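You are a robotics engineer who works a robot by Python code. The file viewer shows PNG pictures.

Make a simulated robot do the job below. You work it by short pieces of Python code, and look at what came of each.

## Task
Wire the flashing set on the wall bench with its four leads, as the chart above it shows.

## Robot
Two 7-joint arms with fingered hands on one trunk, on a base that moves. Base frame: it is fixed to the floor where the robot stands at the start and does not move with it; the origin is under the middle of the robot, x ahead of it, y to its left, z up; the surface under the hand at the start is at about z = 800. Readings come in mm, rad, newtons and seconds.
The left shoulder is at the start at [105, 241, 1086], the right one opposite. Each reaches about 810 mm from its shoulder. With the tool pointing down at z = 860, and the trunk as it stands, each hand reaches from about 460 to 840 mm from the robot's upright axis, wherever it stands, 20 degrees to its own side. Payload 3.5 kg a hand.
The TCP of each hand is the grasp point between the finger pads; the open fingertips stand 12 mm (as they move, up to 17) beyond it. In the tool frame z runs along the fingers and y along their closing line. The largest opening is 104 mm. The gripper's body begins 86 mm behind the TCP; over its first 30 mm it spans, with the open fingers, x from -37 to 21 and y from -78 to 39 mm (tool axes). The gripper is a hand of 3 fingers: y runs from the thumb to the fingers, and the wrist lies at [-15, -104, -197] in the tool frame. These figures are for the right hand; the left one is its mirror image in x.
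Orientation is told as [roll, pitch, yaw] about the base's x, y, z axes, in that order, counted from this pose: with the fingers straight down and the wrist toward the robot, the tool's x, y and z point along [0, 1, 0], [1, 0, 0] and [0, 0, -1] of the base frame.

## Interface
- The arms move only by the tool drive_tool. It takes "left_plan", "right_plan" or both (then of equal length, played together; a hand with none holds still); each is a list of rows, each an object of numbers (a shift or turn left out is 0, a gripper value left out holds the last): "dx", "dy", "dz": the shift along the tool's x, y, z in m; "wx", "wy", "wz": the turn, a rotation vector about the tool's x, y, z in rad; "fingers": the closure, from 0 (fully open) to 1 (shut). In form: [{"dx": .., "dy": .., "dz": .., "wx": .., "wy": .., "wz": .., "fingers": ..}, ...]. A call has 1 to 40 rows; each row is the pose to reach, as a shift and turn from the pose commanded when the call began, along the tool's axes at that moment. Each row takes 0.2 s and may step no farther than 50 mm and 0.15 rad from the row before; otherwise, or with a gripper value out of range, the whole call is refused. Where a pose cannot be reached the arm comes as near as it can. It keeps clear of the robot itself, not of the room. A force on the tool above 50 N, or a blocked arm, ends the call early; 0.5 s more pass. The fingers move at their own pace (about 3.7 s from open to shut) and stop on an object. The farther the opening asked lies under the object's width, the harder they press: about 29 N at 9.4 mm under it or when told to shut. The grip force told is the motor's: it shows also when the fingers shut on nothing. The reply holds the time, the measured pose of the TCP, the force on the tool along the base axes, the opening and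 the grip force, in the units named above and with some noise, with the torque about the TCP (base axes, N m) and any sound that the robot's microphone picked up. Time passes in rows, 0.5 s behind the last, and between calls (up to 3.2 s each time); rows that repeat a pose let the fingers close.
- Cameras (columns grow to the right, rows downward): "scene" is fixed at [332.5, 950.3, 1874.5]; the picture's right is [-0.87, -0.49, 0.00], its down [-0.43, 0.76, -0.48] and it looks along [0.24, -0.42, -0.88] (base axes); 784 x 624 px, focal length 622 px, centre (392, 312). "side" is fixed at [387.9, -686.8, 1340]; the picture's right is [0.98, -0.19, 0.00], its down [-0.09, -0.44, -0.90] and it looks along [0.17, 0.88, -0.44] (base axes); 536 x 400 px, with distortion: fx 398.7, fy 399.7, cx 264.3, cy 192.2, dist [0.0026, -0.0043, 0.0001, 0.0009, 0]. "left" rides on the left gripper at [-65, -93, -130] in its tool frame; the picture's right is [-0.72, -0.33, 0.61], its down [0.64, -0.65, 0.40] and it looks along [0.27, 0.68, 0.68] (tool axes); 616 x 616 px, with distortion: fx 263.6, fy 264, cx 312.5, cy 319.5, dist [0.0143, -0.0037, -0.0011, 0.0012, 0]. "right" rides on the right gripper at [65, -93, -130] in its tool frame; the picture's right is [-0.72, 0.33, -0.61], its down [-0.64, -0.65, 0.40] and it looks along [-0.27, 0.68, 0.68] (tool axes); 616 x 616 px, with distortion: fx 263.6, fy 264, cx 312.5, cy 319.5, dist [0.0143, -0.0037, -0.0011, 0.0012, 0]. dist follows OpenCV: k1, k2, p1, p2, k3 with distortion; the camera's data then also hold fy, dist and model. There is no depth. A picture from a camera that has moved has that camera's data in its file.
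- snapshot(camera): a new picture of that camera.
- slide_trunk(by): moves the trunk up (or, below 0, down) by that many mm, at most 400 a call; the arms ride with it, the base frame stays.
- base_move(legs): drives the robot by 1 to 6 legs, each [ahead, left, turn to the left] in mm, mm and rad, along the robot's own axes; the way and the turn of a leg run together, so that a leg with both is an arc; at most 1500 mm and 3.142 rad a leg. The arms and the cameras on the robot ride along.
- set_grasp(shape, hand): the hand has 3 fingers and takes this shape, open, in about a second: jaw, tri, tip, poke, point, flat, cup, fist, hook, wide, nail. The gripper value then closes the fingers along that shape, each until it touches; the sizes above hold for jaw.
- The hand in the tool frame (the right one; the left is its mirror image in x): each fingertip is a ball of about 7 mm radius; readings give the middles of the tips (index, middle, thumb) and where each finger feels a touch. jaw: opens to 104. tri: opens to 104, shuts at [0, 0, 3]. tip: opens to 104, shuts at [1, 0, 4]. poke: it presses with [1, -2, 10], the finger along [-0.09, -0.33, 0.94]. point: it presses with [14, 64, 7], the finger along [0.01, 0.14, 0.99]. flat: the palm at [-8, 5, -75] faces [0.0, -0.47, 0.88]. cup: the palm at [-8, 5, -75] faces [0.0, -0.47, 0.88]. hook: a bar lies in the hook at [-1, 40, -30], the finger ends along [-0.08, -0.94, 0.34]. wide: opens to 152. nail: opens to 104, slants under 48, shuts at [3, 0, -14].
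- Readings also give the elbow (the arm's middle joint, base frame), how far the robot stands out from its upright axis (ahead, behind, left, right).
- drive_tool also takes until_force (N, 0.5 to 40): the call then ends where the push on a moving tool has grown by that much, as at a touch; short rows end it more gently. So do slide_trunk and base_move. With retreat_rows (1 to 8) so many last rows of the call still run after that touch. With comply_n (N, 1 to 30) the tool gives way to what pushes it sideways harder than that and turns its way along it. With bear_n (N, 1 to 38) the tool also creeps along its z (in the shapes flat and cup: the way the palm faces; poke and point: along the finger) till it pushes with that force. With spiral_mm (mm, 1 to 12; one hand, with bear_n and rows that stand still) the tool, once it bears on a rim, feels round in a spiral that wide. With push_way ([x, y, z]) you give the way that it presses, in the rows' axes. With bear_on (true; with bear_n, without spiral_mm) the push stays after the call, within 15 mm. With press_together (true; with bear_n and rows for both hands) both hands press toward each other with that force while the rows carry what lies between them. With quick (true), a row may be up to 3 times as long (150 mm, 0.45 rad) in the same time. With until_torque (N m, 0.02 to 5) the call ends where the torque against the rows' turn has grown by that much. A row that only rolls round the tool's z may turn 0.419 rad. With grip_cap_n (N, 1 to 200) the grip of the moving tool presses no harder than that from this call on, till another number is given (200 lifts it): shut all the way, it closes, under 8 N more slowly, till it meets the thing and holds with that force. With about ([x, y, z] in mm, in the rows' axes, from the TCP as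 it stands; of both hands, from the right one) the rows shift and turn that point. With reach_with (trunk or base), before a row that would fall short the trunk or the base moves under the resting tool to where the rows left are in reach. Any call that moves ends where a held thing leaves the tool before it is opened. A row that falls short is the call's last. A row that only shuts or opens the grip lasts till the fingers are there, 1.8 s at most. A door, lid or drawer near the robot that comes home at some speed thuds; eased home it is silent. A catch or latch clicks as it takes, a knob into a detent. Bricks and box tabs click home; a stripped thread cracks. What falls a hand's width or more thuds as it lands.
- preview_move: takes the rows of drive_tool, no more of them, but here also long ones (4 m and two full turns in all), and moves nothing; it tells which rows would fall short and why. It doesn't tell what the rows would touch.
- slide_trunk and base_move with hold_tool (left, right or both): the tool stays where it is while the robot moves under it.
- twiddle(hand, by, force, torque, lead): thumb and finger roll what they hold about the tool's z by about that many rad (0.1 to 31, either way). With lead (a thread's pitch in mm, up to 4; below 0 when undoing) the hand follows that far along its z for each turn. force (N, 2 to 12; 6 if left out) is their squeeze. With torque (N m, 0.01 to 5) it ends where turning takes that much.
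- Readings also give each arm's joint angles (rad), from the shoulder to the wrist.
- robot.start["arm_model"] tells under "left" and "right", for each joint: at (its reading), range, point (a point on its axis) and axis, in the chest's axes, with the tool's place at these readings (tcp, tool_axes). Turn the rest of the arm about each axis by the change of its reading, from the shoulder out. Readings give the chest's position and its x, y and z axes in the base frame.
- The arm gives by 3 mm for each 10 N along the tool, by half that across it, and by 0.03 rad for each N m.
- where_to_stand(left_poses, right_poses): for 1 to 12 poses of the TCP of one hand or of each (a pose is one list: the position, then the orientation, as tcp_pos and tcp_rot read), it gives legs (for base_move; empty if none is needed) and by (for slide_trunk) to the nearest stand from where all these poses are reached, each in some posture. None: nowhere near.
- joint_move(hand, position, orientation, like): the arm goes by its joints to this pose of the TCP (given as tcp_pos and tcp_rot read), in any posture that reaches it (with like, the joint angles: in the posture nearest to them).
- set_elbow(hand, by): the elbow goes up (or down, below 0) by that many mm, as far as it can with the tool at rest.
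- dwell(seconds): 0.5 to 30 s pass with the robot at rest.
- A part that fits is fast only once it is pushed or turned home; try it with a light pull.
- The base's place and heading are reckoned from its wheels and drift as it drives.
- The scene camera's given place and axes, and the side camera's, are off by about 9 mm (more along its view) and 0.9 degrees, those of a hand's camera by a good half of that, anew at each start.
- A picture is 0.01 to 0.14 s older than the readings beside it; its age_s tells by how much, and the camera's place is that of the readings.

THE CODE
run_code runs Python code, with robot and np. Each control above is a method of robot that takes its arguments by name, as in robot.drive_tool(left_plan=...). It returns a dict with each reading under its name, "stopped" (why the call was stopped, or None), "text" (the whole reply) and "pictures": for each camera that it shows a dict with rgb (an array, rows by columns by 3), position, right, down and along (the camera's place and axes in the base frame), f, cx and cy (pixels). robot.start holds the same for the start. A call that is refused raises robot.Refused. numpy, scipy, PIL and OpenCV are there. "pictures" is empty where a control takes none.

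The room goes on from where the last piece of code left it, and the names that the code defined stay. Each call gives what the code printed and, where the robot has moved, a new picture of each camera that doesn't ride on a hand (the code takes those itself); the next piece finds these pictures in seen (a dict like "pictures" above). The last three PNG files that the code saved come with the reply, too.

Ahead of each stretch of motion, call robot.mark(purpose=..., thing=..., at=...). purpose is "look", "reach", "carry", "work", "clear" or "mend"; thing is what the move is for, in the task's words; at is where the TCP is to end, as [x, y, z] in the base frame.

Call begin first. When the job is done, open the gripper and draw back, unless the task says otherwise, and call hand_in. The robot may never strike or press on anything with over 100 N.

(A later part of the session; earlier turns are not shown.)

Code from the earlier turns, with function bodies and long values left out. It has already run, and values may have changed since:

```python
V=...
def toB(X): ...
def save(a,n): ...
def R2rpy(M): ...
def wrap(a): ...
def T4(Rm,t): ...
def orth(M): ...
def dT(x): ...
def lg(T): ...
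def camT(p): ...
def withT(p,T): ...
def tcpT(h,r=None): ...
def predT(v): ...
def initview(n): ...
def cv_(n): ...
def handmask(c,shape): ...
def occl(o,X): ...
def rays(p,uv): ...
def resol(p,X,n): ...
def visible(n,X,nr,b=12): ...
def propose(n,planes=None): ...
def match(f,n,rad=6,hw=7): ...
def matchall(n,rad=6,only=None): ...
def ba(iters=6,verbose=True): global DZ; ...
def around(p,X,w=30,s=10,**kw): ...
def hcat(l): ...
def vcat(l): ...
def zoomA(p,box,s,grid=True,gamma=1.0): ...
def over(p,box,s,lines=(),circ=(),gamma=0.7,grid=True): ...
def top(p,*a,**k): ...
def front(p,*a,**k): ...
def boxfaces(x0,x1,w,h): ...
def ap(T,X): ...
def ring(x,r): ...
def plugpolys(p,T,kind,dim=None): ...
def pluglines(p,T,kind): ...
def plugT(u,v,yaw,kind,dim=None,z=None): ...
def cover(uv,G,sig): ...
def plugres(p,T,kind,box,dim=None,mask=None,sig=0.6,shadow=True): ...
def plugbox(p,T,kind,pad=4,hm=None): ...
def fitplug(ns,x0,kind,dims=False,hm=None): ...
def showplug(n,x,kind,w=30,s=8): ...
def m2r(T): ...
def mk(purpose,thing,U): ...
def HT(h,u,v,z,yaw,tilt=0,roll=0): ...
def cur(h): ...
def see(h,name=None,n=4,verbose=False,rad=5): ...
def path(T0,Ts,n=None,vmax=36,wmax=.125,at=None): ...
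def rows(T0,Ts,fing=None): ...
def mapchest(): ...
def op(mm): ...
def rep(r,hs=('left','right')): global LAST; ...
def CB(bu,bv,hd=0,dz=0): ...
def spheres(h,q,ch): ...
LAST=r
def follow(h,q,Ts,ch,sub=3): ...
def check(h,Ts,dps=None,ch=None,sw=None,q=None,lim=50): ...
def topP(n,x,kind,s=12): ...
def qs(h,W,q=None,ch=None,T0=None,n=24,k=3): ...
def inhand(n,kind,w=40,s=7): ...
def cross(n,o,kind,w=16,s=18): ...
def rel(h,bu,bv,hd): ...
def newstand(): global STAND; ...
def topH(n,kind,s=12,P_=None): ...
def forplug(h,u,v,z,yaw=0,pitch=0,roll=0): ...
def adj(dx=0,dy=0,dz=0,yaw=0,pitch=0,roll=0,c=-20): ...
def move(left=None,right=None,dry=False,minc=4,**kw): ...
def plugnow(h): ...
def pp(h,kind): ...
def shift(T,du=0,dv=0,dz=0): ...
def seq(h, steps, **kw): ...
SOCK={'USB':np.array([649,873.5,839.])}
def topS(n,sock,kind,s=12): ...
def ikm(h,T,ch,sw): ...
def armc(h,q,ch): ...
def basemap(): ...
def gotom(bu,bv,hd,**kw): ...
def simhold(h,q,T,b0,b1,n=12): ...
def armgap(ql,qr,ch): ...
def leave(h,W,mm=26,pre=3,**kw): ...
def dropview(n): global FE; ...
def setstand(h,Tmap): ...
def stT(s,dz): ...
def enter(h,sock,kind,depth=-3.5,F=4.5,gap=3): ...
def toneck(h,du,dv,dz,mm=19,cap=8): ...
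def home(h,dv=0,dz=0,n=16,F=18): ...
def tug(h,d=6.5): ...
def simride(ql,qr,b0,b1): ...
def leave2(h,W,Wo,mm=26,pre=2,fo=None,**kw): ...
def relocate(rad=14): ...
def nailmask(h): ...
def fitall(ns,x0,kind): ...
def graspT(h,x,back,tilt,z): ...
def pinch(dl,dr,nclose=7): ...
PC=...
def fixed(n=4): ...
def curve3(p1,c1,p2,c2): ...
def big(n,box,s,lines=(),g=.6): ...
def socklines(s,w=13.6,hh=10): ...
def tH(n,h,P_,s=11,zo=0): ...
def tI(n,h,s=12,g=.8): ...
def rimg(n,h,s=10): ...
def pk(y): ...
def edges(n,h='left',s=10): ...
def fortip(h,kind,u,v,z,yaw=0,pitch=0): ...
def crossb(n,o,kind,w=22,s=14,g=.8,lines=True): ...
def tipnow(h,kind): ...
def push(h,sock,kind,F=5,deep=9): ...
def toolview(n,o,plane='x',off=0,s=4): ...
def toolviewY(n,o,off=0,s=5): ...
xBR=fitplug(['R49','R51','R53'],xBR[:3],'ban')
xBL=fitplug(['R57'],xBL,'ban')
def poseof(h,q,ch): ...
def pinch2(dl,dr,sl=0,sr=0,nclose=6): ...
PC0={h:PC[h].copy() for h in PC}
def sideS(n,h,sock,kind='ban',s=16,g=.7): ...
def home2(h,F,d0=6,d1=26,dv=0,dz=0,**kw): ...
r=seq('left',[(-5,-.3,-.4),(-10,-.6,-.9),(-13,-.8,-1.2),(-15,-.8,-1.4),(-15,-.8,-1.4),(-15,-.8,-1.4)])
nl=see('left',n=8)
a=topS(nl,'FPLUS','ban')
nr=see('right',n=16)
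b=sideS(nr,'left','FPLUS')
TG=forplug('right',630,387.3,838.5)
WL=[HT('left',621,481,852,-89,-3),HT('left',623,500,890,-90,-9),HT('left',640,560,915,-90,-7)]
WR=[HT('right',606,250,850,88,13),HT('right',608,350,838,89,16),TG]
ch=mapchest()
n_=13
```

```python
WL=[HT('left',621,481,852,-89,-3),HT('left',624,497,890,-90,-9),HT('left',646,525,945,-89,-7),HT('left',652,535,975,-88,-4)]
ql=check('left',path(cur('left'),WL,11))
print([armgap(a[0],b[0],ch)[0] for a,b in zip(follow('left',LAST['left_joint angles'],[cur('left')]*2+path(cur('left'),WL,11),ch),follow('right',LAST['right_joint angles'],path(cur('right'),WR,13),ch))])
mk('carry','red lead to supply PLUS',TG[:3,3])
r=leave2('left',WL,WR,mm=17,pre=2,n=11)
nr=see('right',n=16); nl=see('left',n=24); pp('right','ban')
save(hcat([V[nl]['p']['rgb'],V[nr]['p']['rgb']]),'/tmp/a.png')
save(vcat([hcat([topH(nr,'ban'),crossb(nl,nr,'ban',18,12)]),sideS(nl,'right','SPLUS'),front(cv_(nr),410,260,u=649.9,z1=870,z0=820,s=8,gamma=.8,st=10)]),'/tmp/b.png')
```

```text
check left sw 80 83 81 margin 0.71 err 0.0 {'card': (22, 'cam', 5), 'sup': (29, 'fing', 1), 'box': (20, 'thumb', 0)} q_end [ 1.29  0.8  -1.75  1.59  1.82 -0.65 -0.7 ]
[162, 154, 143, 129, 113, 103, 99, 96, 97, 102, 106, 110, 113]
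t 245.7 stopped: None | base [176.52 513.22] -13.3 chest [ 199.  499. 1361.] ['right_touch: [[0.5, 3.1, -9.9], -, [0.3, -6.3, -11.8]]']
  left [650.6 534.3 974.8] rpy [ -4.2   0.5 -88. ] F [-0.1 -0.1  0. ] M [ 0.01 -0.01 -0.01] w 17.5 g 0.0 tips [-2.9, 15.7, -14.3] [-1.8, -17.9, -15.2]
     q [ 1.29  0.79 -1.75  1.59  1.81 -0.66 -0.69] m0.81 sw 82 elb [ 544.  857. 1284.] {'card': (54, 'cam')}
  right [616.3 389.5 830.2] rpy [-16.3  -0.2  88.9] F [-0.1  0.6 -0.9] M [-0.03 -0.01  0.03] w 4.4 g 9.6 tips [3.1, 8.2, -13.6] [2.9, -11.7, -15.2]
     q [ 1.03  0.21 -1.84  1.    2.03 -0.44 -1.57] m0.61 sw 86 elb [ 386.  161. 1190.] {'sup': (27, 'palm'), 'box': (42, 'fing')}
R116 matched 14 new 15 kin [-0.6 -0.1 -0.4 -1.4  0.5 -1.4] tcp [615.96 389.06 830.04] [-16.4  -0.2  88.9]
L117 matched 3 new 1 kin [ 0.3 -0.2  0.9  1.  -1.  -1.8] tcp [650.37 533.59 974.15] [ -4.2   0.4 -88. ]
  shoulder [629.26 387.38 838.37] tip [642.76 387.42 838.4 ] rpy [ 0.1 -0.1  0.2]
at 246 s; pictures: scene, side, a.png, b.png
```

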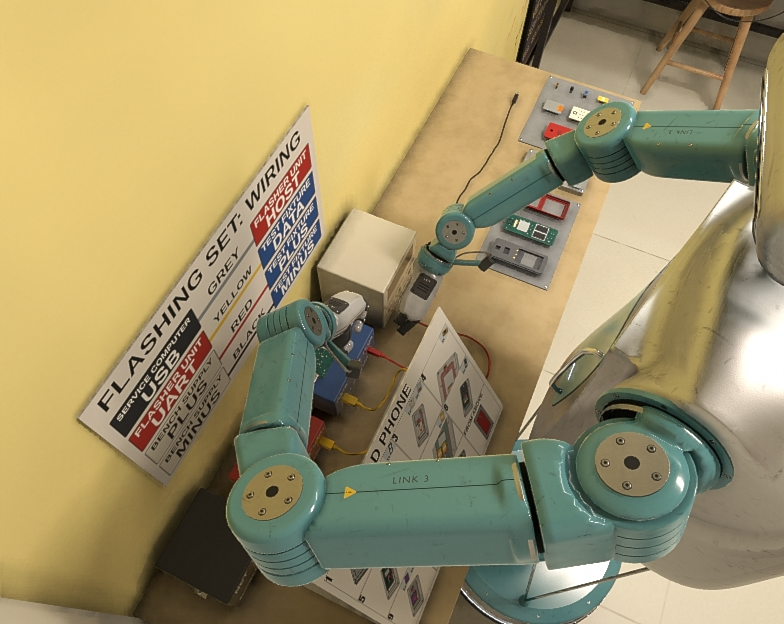

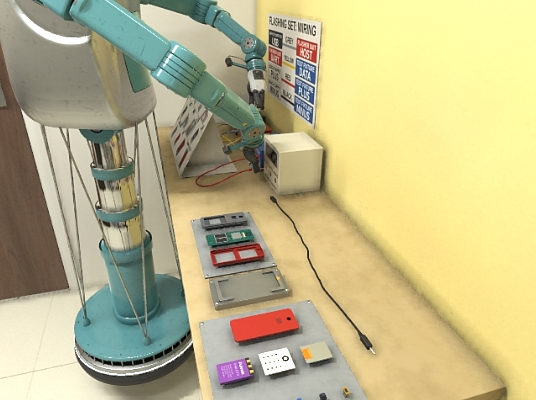

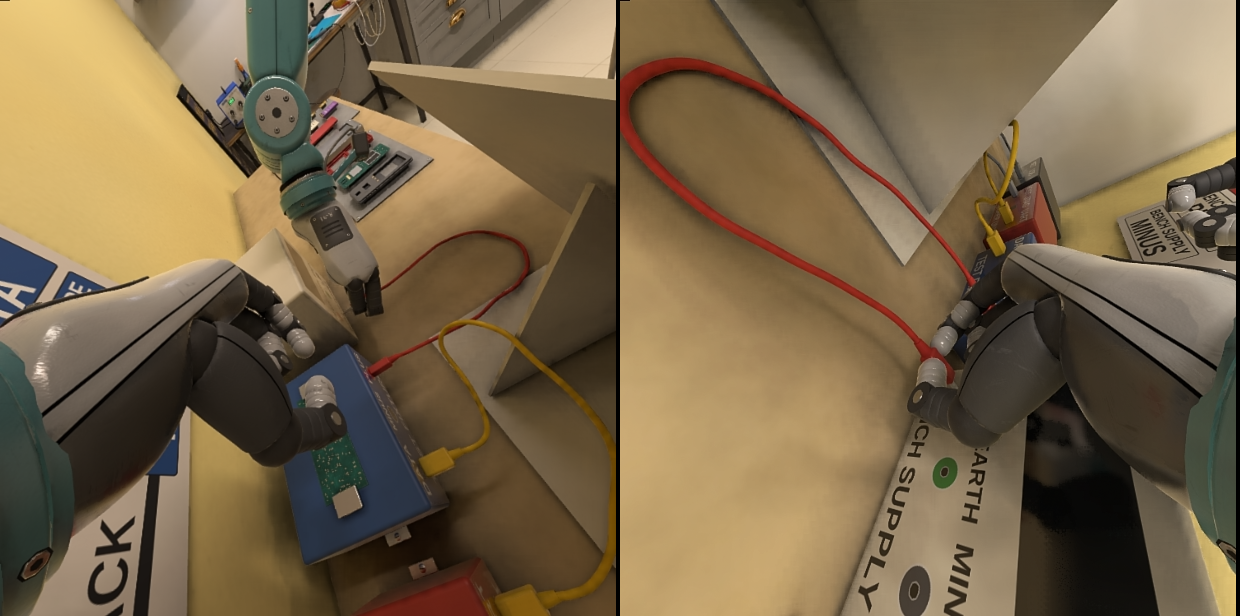

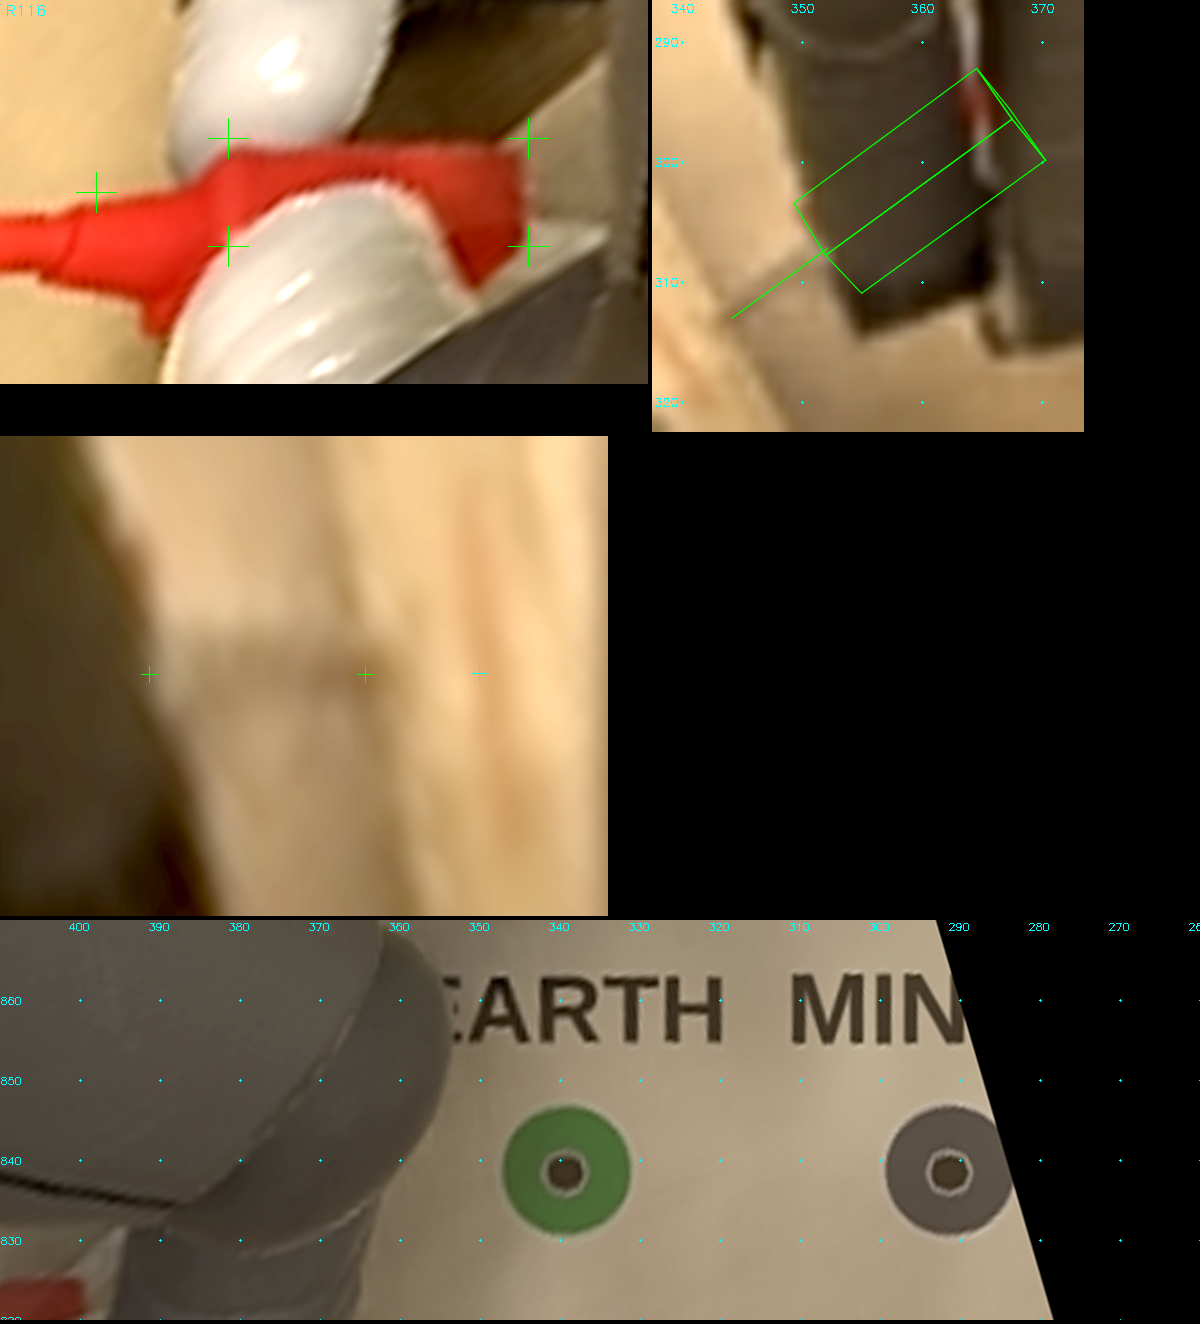

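```python
SOCK['SPLUS']=np.array([649.9,387.4,838.6]); SOCK['SMINUS']=np.array([649.9,291.4,838.6])
PC['right']=PC['right']@adj(-0.4,-0.3,0,yaw=0.3)
mk('work','red lead plug into supply PLUS',[637,389,830])
r=push('right','SPLUS','ban',F=5,deep=11); pp('right','ban')
nr=see('right',n=8); pp('right','ban'); nl=see('left',n=8)
save(vcat([hcat([topH(nr,'ban'),topS(nr,'SPLUS','ban')]),big(nl,(290,220,400,330),6)]),'/tmp/b.png')
```

```text
t 249.3 stopped: stopped in row 15 (right hand): the force on the tool changed by as much as was asked; the commanded pose now lies on the row's line, as far along as the tool got | base [176.52 513.22] -13.3 chest [ 198.  499. 1360.] ['right_touch: [[0.6, 3.5, -9.6], -, [0.6, -6.1, -10.5]]', "stopped in row 15 (right hand): the force on the tool changed by as much as was asked; the commanded pose now lies on the row's line, as far along as the tool got"]
  right [631.1 388.6 830. ] rpy [-16.4  -0.2  88.9] F [-1.2  0.5  1.1] M [ 0.02 -0.03 -0.02] w 5.1 g 9.0 tips [3.7, 8.8, -13.1] [2.9, -11.7, -15.2]
     q [ 1.01  0.17 -1.78  0.89  2.05 -0.51 -1.65] m0.57 sw 89 elb [ 387.  175. 1185.] {'sup': (12, 'palm'), 'box': (30, 'fing')}
  shoulder [644.   386.67 838.29] tip [657.5  386.78 838.32] rpy [ 0.1 -0.1  0.5]
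R118 matched 21 new 3 kin [ 0.1 -0.7 -0.2 -0.5  0.5 -0.9] tcp [630.69 388.97 830.33] [-16.5  -0.2  88.9]
  shoulder [643.57 387.1  838.71] tip [657.07 387.21 838.76] rpy [ 0.1 -0.2  0.5]
L119 matched 4 new 0 kin [-0.7 -0.3  0.4  0.2 -0.4  0.3] tcp [650.6  533.97 974.59] [ -4.1   0.4 -88. ]
at 249 s; pictures: scene, side, b.png
```

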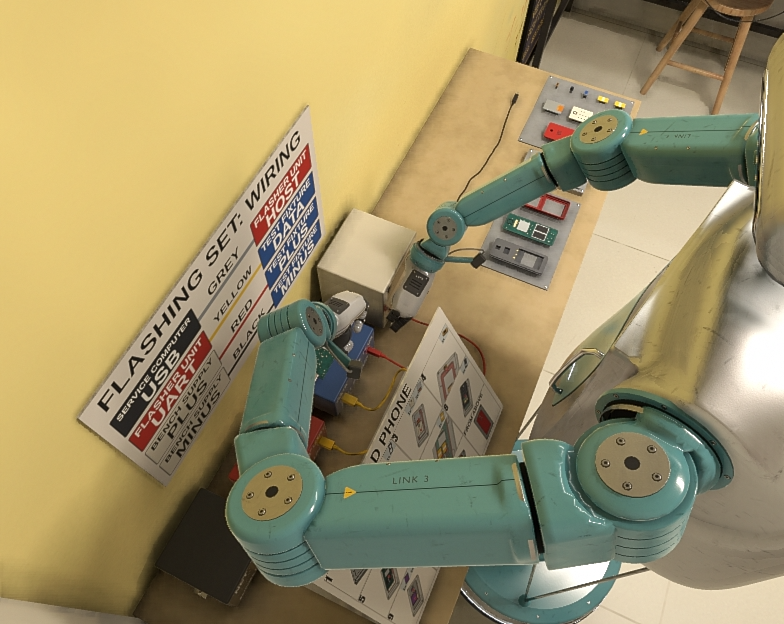

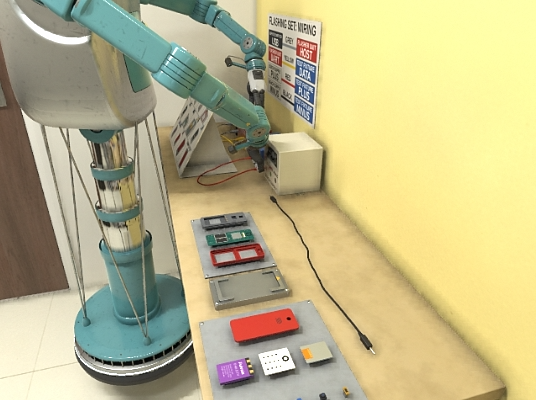

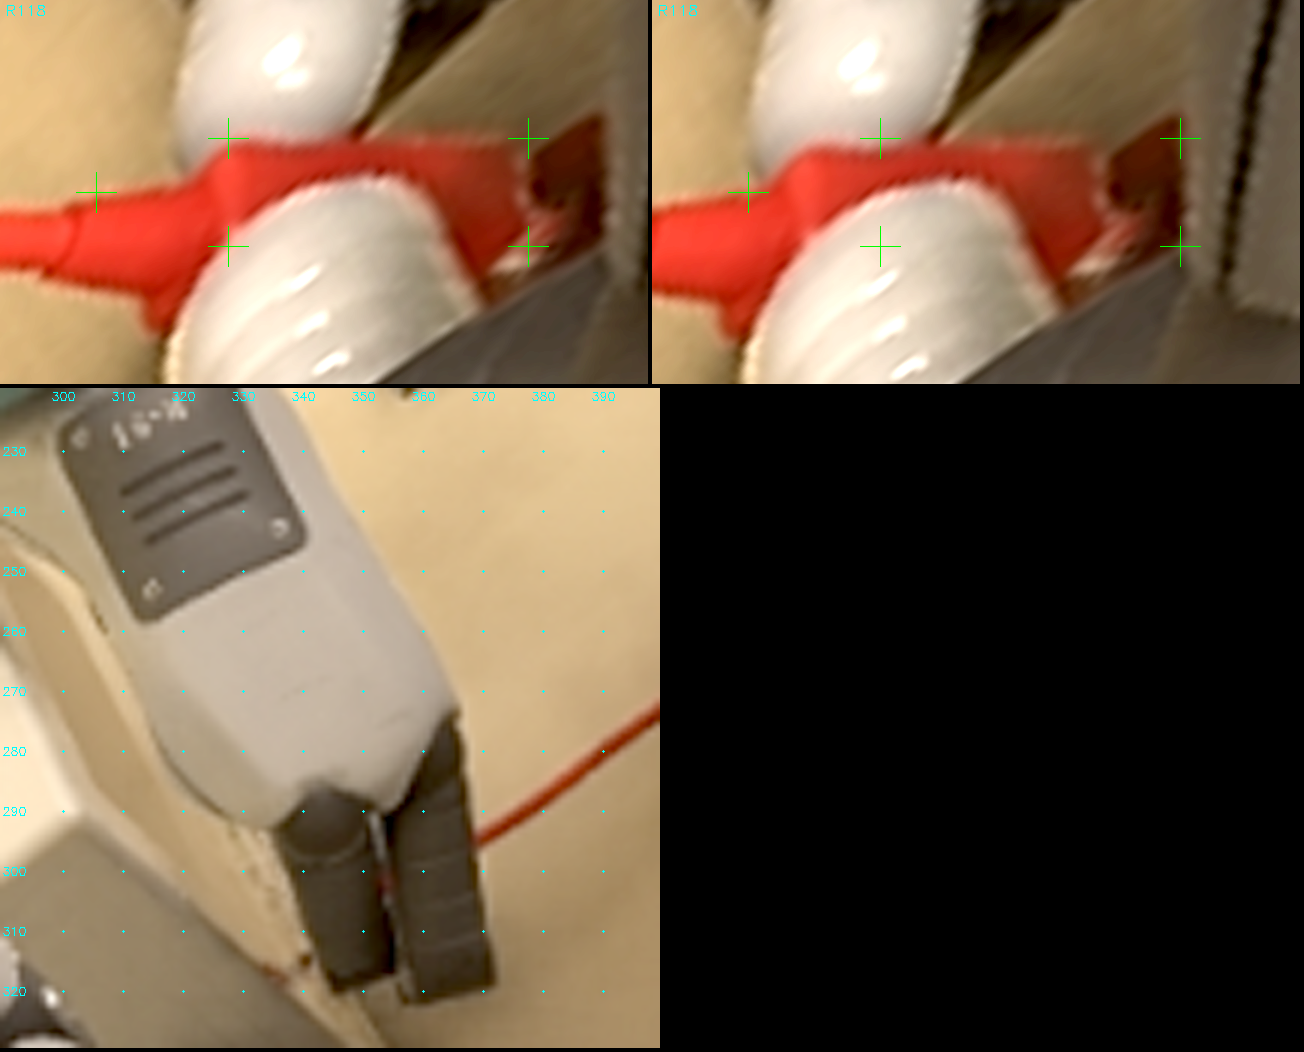

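```python
def toneck2(h,du,dv,dz,mm=14,cap=10,fw=4):
    o=op(mm)
    return seq(h,[(fw/2,0,0),(fw,0,.3),(fw,0,.3),(1.5,0,0,o),(1,0,0,o),(0,0,0,o),(du/2,0,0,o),(du,0,0,o),(du,0,0,o),(du,dv/2,dz/3,1),(du,dv,dz*.7,1),(du,dv,dz,1),(du,dv,dz,1)],grip_cap_n=cap)
r=toneck2('right',-15,1.3,-0.8)
nr=see('right',n=8); nl=see('left',n=12)
save(vcat([hcat([topS(nr,'SPLUS','ban'),big(nr,(270,315,370,405),5)]),big(nl,(320,270,390,330),9)]),'/tmp/b.png')
```

```text
t 253.1 stopped: None | base [176.52 513.22] -13.3 chest [ 198.  499. 1360.] ['right_touch: [[3.0, 0.0, -9.6], -, [-0.8, -4.5, -8.4]]']
  right [615.6 389.  830.1] rpy [-16.3  -0.2  88.9] F [-0.5  0.   0.7] M [ 0.02  0.02 -0.04] w 0.0 g 9.9 tips [6.5, 5.1, -12.4] [3.4, -10.5, -14.6]
     q [ 1.02  0.21 -1.82  1.    2.   -0.45 -1.57] m0.62 sw 87 elb [ 384.  161. 1188.] {'sup': (27, 'palm'), 'box': (43, 'fing')}
R120 matched 26 new 2 kin [-0.1 -0.   0.5 -0.1  0.1  0.7] tcp [615.82 389.35 829.75] [-16.3  -0.2  88.8]
L121 matched 4 new 0 kin [-0.5 -0.3  0.3  0.2 -0.3  0.3] tcp [650.64 533.82 974.46] [ -4.1   0.4 -88. ]
at 253 s; pictures: scene, side, b.png
```

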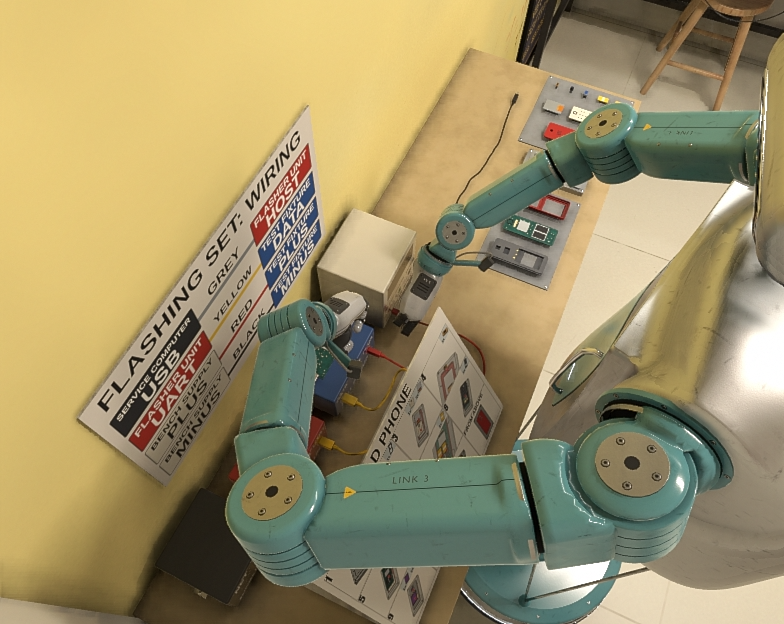

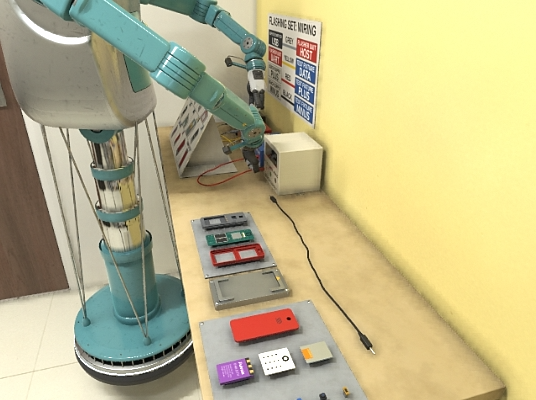

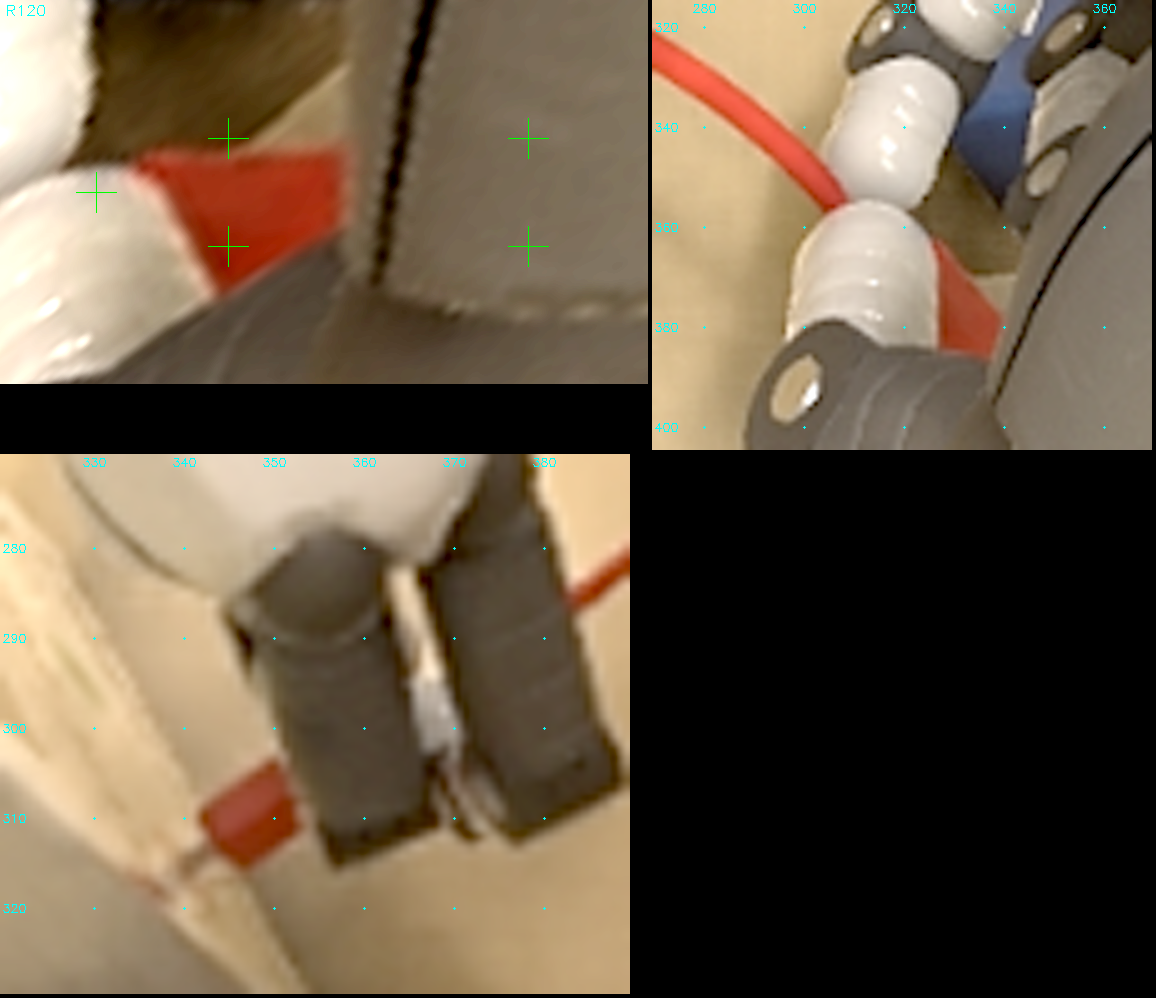

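```python
def home3(h,d=14,dv=0,dz=0,F=19,**kw):
    xs=np.linspace(0,d,int(d/1.6)+1)[1:]; st=[(x,dv*x/d,dz*x/d) for x in xs]; r=seq(h,st+[st[-1]]*2,until_force=F,**kw)
    if h+'_mean force' in r: print('  mean',toB(r[h+'_mean force']))
    return 'snap' in r['text'] or 'click' in r['text']
ok=home3('right',15,0,0.7,grip_cap_n=12); print('snap',ok)
nr=see('right',n=8); nl=see('left',n=12)
save(vcat([hcat([topS(nr,'SPLUS','ban'),big(nr,(270,315,370,405),5)]),big(nl,(320,270,390,330),9)]),'/tmp/b.png')
```

```text
t 255.5 stopped: None | base [176.42 513.23] -13.3 chest [ 198.  498. 1362.] ['left_mean force: [-0.26, 0.11, 0.02]', 'right_mean force: [-12.57, -2.29, 0.34]', 'right_touch: [[1.8, -0.2, -11.0], -, [2.7, -4.7, -11.5]]', 'heard: snap']
  right [624.6 390.7 829.1] rpy [-15.9  -0.2  89.1] F [-13.3  -1.    0.3] M [ 0.03 -0.07  0.02] w 0.0 g 12.7 tips [4.0, 5.0, -13.0] [4.2, -9.7, -16.2]
     q [ 1.    0.17 -1.77  0.91  2.02 -0.51 -1.63] m0.58 sw 90 elb [ 384.  173. 1185.] {'sup': (18, 'palm'), 'box': (35, 'fing')}
  mean [-12.73  -1.05   0.34]
snap True
R122 matched 28 new 1 kin [-1.1 -0.9  0.5  0.2  0.7 -0.9] tcp [623.68 391.47 828.38] [-16.   -0.2  89.2]
L123 matched 4 new 0 kin [ 0.2 -0.1 -0.4 -0.1  0.1 -0.1] tcp [649.79 533.77 975.03] [ -4.1   0.4 -88. ]
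at 256 s; pictures: scene, side, b.png
```

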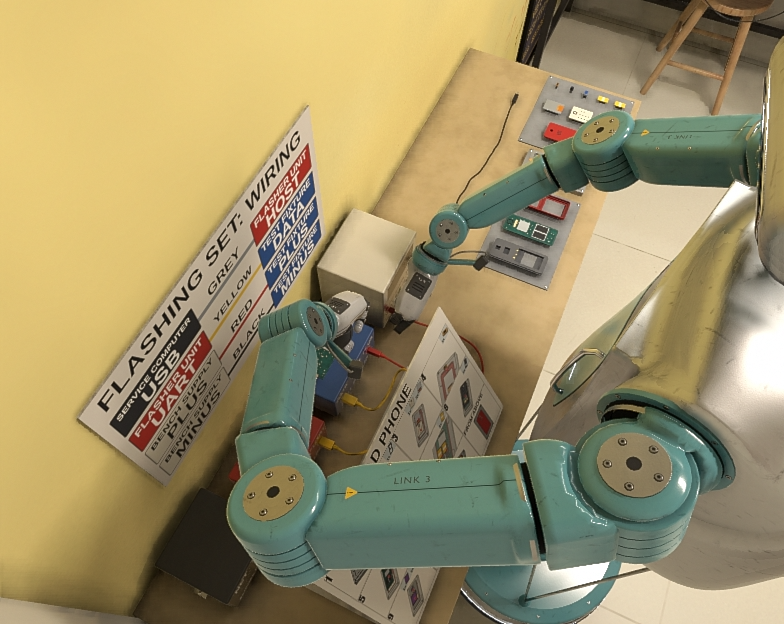

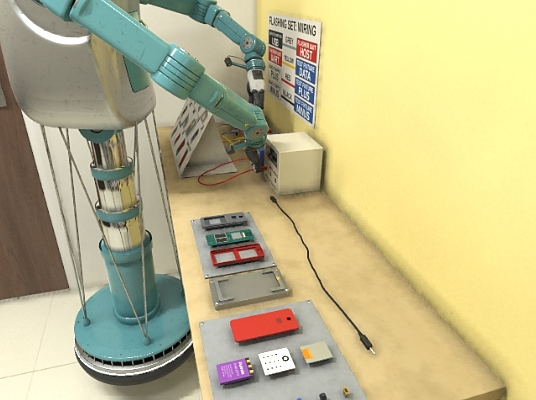

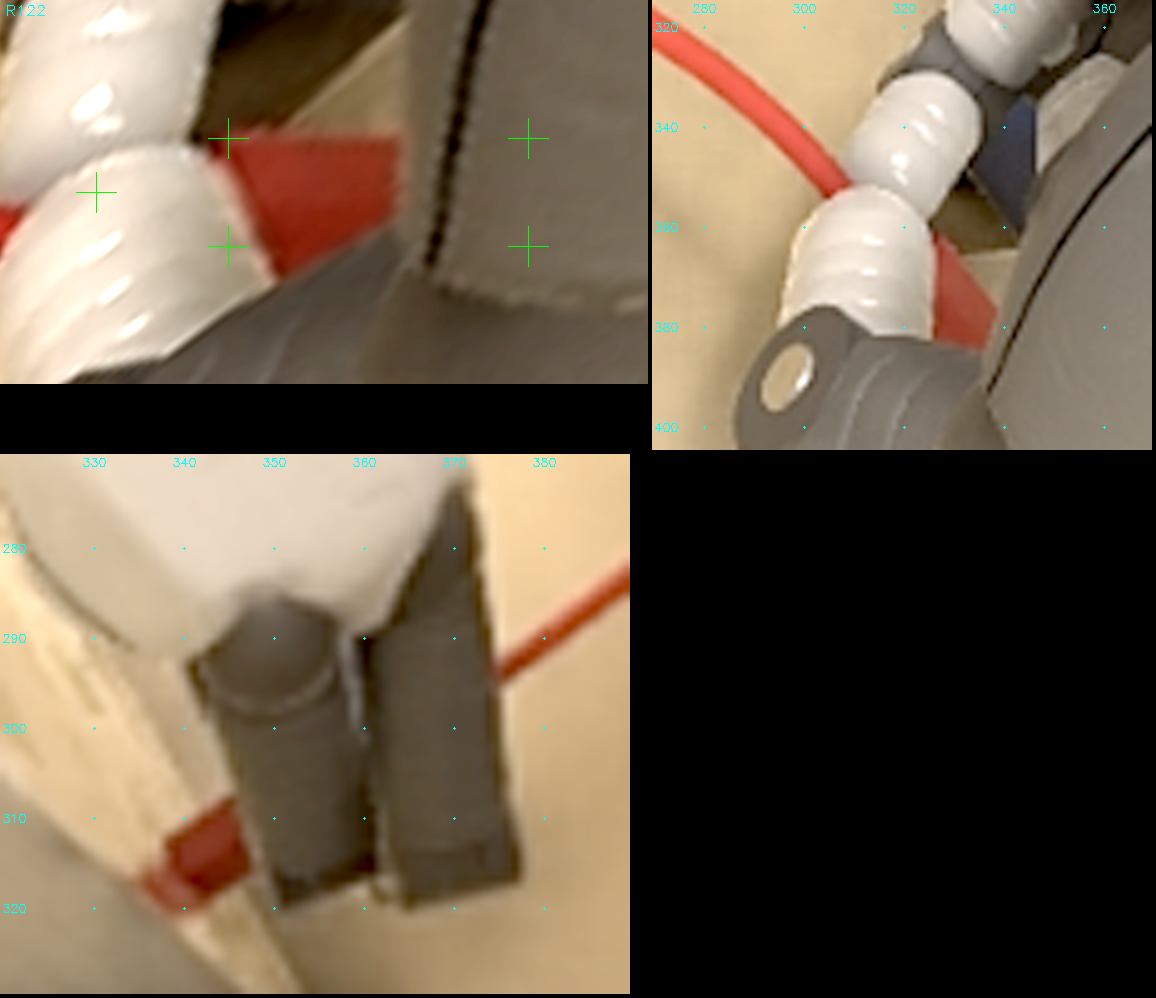

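```python
r=seq('right',[(1.5,-.4,.2),(3,-.8,.4),(3,-.8,.4),(-3,-.4,0),(-8,0,-.4),(-11.5,0,-.6),(-11.5,0,-.6),(-11.5,0,-.6)])
nr=see('right',n=8); nl=see('left',n=12)
save(hcat([topS(nr,'SPLUS','ban'),big(nl,(320,270,390,330),9,list(pluglines(cv_(nl),T4(np.eye(3),SOCK['SPLUS']),'ban')))]),'/tmp/b.png')
xBL=fitplug(['R98','L95'],xBL,'ban'); print(xBL, fitplug(['R96'],xBR,'ban'),xBR)
GL=graspT('left',[xBL[0]+2.2,xBL[1],91],20.5,4,822); GR=graspT('right',xBR,19.5,16,825); print(GL[:3,3],GR[:3,3])
WR=[HT('right',617,390,862,88,16),HT('right',592,340,915,70,16),HT('right',545,190,925,15,16)]
qr=check('right',path(cur('right'),WR)); ql=np.array(LAST['left_joint angles']); b0=basemap()
for b1 in [(188,20,0),(188,50,0),(188,50,-6),(188,20,-6)]:
    print(b1); ch=CB(*b1); simride(ql,qr,b0,b1); TL=poseof('left',ql,ch); TR=poseof('right',qr,ch); print('  ',TL[:3,3].round(),TR[:3,3].round())
    q1=check('left',path(TL,[HT('left',622,205,900,-25,2),GL,shift(GL,dz=-29)]),q=ql,ch=ch); q2=check('right',path(TR,[GR,shift(GR,dz=-30)]),q=qr,ch=ch)
    q3=check('left',path(shift(GL,dz=-29),[GL,HT('left',615,205,930,-25),HT('left',632,170,990,-72,0)]),q=q1,ch=ch); q4=check('right',path(shift(GR,dz=-30),[GR,HT('right',655,-225,990,65,12)]),q=q2,ch=ch)
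```

```text
t 257.2 stopped: None | base [176.62 513.21] -13.3 chest [ 200.  499. 1362.] ['left_mean force: [0.18, -0.22, 0.08]', 'right_mean force: [4.21, 0.87, -0.27]', 'right_touch: [[1.5, 0.1, -11.2], -, [2.5, -5.2, -11.5]]']
  right [622.7 389.7 830.3] rpy [-16.4  -0.2  88.8] F [ 4.5  0.7 -0.2] M [-0.    0.06  0.03] w 0.0 g 12.1 tips [4.0, 5.0, -13.0] [2.8, -10.8, -15.4]
     q [ 1.01  0.2  -1.79  0.96  2.   -0.48 -1.59] m0.60 sw 89 elb [ 384.  166. 1186.] {'sup': (20, 'palm'), 'box': (37, 'fing')}
R124 matched 26 new 0 kin [-0.8 -0.2  0.1  0.1  0.3 -1.6] tcp [622.25 389.72 829.78] [-16.5  -0.2  88.8]
L125 matched 3 new 0 kin [ 0.6  0.1  0.1 -0.   0.5 -0.3] tcp [651.45 534.14 974.47] [ -4.2   0.4 -88. ]
[626.78 253.79  96.32] [ 625.72 -312.03  -89.43] [ 624.5  -310.57  -90.35]
[631.27 237.23 822.  ] [ 626.58 -297.55  825.  ]
  check right sw 87 88 95 margin 0.37 err 0.0 {'sup': (21, 'palm', 0), 'box': (37, 'fing', 0)} q_end [ 0.82  0.88 -1.47  1.95  0.22 -0.97  0.82]
(188, 20, 0)
  ride {'leftcard': (43, 'cam', 0.5), 'leftwall': (64, 'wrist', 0.0), 'leftsup': (45, 'thumb', 0.5)}
   [628. 172. 975.] [ 615. -188.  924.]
  check left sw 80 91 99 margin 0.69 err 0.0 {'sup': (5, 'palm', 14)} q_end [ 0.65  0.62 -1.45  1.41  0.04 -0.85  1.41]
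  check right sw 95 92 92 margin 0.59 err 0.0 {} q_end [ 0.6   0.74 -1.39  1.41 -0.   -0.89  1.27]
  check left sw 99 88 82 margin 0.60 err 0.0 {'sup': (5, 'palm', 0)} q_end [ 1.31  0.83 -1.74  1.68  1.66 -0.63 -0.55]
  check right sw 92 88 79 margin 0.65 err 0.0 {} q_end [ 1.28  1.05 -1.73  1.76  1.42 -0.51 -0.51]
(188, 50, 0)
  ride {'leftcard': (42, 'cam', 0.5), 'leftwall': (64, 'wrist', 0.0), 'leftsup': (45, 'thumb', 0.5)}
   [628. 202. 975.] [ 615. -158.  924.]
  check left sw 80 95 102 margin 0.69 err 0.0 {'sup': (5, 'palm', 14)} q_end [ 0.67  0.55 -1.47  1.39  0.04 -0.91  1.43]
  check right sw 94 88 87 margin 0.59 err 0.0 {} q_end [ 0.6   0.79 -1.38  1.39  0.01 -0.81  1.26]
  check left sw 102 91 83 margin 0.60 err 0.0 {'sup': (5, 'palm', 0)} q_end [ 1.32  0.75 -1.75  1.68  1.58 -0.62 -0.44]
  check right sw 87 84 78 margin 0.68 err 0.0 {} q_end [ 1.29  1.1  -1.73  1.72  1.58 -0.5  -0.69]
(188, 50, -6)
  ride {'leftcard': (48, 'cam', 0.4), 'leftwall': (64, 'wrist', 0.0), 'leftsup': (44, 'thumb', 0.4)}
   [642. 155. 975.] [ 591. -202.  924.]
  check left sw 80 90 98 margin 0.62 err 0.0 {'sup': (5, 'palm', 15)} q_end [ 0.62  0.66 -1.46  1.49  0.   -0.95  1.53]
  check right sw 94 93 94 margin 0.61 err 0.0 {} q_end [ 0.66  0.67 -1.4   1.29  0.05 -0.78  1.14]
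  check left sw 98 89 81 margin 0.51 err 0.0 {'sup': (5, 'palm', 0)} q_end [ 1.31  0.91 -1.76  1.8   1.5  -0.58 -0.34]
  check right sw 93 89 80 margin 0.77 err 0.0 {} q_end [ 1.31  0.93 -1.74  1.61  1.65 -0.54 -0.77]
(188, 20, -6)
  ride {'leftcard': (48, 'cam', 0.4), 'leftwall': (64, 'wrist', 0.0), 'leftsup': (44, 'thumb', 0.4)}
   [642. 125. 975.] [ 591. -232.  924.]
  check left sw 80 86 93 margin 0.61 err 0.0 {'sup': (5, 'palm', 15)} q_end [ 0.6   0.73 -1.44  1.5   0.   -0.89  1.52]
  check right sw 95 97 97 margin 0.63 err 0.0 {} q_end [ 0.66  0.62 -1.4   1.31  0.03 -0.85  1.16]
  check left sw 93 85 80 margin 0.51 err 0.0 {'sup': (5, 'palm', 0)} q_end [ 1.3   0.99 -1.75  1.8   1.59 -0.59 -0.47]
  check right sw 97 93 81 margin 0.74 err 0.0 {} q_end [ 1.31  0.88 -1.74  1.65  1.52 -0.54 -0.6 ]
at 257 s; pictures: scene, side, b.png
```

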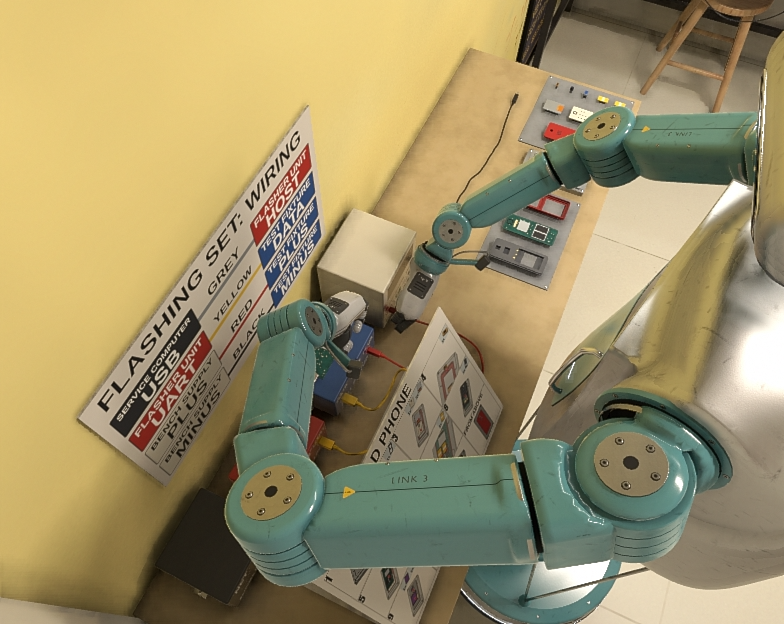

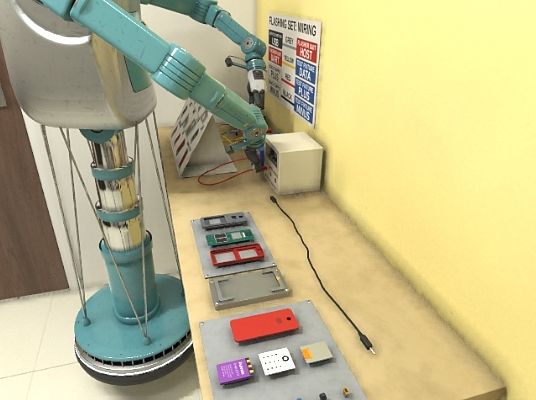

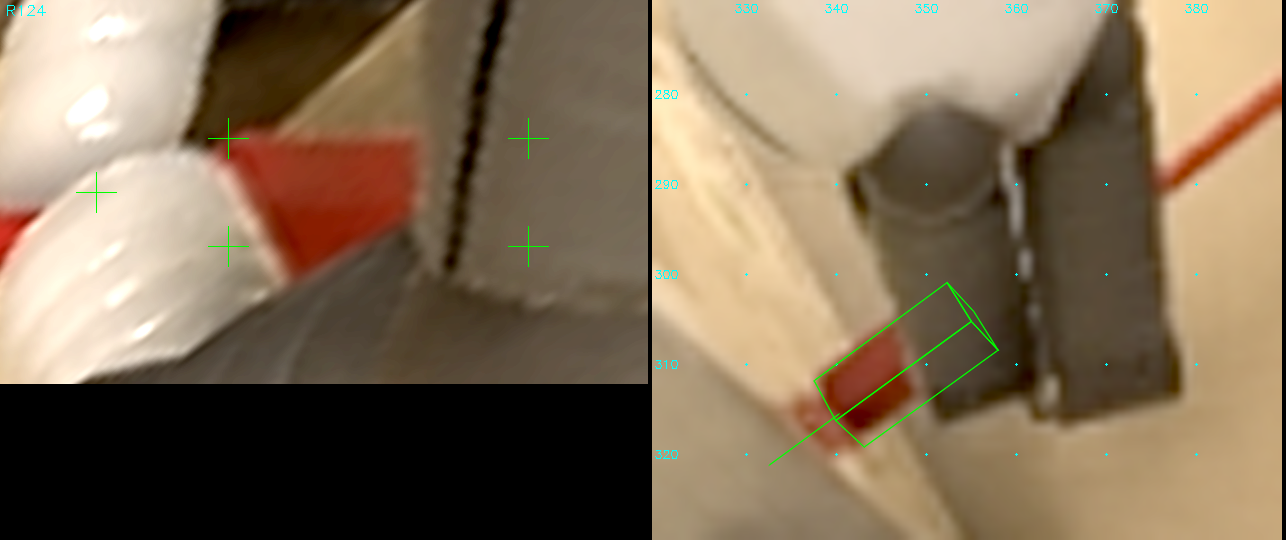

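```python
mk('clear','red lead plug in supply PLUS',[545,190,925])
r=leave('right',WR,mm=18,pre=2)
nr=see('right',n=8); NRED=nr
p=cv_(nr); a=hcat([around(p,SOCK[k]-[12,0,0],36,8,lines=pluglines(p,T4(np.eye(3),SOCK[k]),'ban')) for k in ('SPLUS',)])
simride(LAST['left_joint angles'],LAST['right_joint angles'],basemap(),(186,35,-3))
mk('reach','black lead',GL[:3,3]-[0,0,28])
r=gotom(186,35,-3); relocate(); print(basemap())
nl=see('left'); nr=see('right'); print(basemap())
save(hcat([V[nl]['p']['rgb'],V[nr]['p']['rgb']]),'/tmp/a.png'); save(hcat([V[NRED]['p']['rgb'],a]),'/tmp/b.png')
```

```text
t 262.4 stopped: None | base [176.52 513.22] -13.3 chest [ 199.  499. 1361.] []
  right [542.  190.1 925.1] rpy [-15.9  -0.1  14.8] F [ 0.4 -0.7  0. ] M [ 0.03  0.02 -0.03] w 18.9 g 0.1 tips [2.8, 16.8, -14.1] [2.1, -16.6, -15.1]
     q [ 0.81  0.89 -1.46  1.96  0.22 -0.98  0.82] m0.55 sw 96 elb [ 245.   14. 1211.] {}
R126 matched 72 new 0 kin [ 0.6  0.2 -0.4  2.7 -1.6 -2.1] tcp [542.02 190.27 925.65] [-15.9  -0.   15.1]
  ride {'leftcard': (45, 'cam', 0.4), 'leftwall': (64, 'wrist', 0.0), 'leftsup': (45, 'thumb', 0.4)}
t 265.5 stopped: None | base [189.6   33.76] -1.5 chest [ 198.   23. 1362.] []
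  left [633.3 148.2 974.2] rpy [ -4.2   0.5 -76.4] F [ 0.4 -0.3  0. ] M [-0.02  0.01  0.02] w 17.5 g 0.0 tips [-2.9, 15.7, -14.3] [-1.8, -17.9, -15.2]
     q [ 1.29  0.79 -1.75  1.59  1.81 -0.66 -0.69] m0.81 sw 82 elb [ 463.  443. 1285.] {}
  right [ 597.  -210.2  926.8] rpy [-16.   -0.1  26.7] F [-0.4  0.1 -0.3] M [ 0.04 -0.    0.  ] w 18.9 g 0.1 tips [2.8, 16.8, -14.1] [2.1, -16.6, -15.1]
     q [ 0.82  0.89 -1.46  1.96  0.22 -0.98  0.82] m0.55 sw 96 elb [ 341. -443. 1212.] {}
relocate 0 0 [ -6.41  -4.43 -31.12] [ -6.41  -4.43 -31.12]
[184.14  23.42  -3.26]
L127 matched 0 new 1 kin [-0.  0.  0.  0.  0. -0.] tcp [634.68 172.44 974.17] [ -4.2   0.5 -74.6]
R128 matched 0 new 0 kin [ 0.  0.  0. -0.  0.  0.] tcp [ 609.54 -186.9   926.84] [-16.   -0.1  28.5]
[189.6   33.76  -1.47]
at 266 s; pictures: scene, side, a.png, b.png
```

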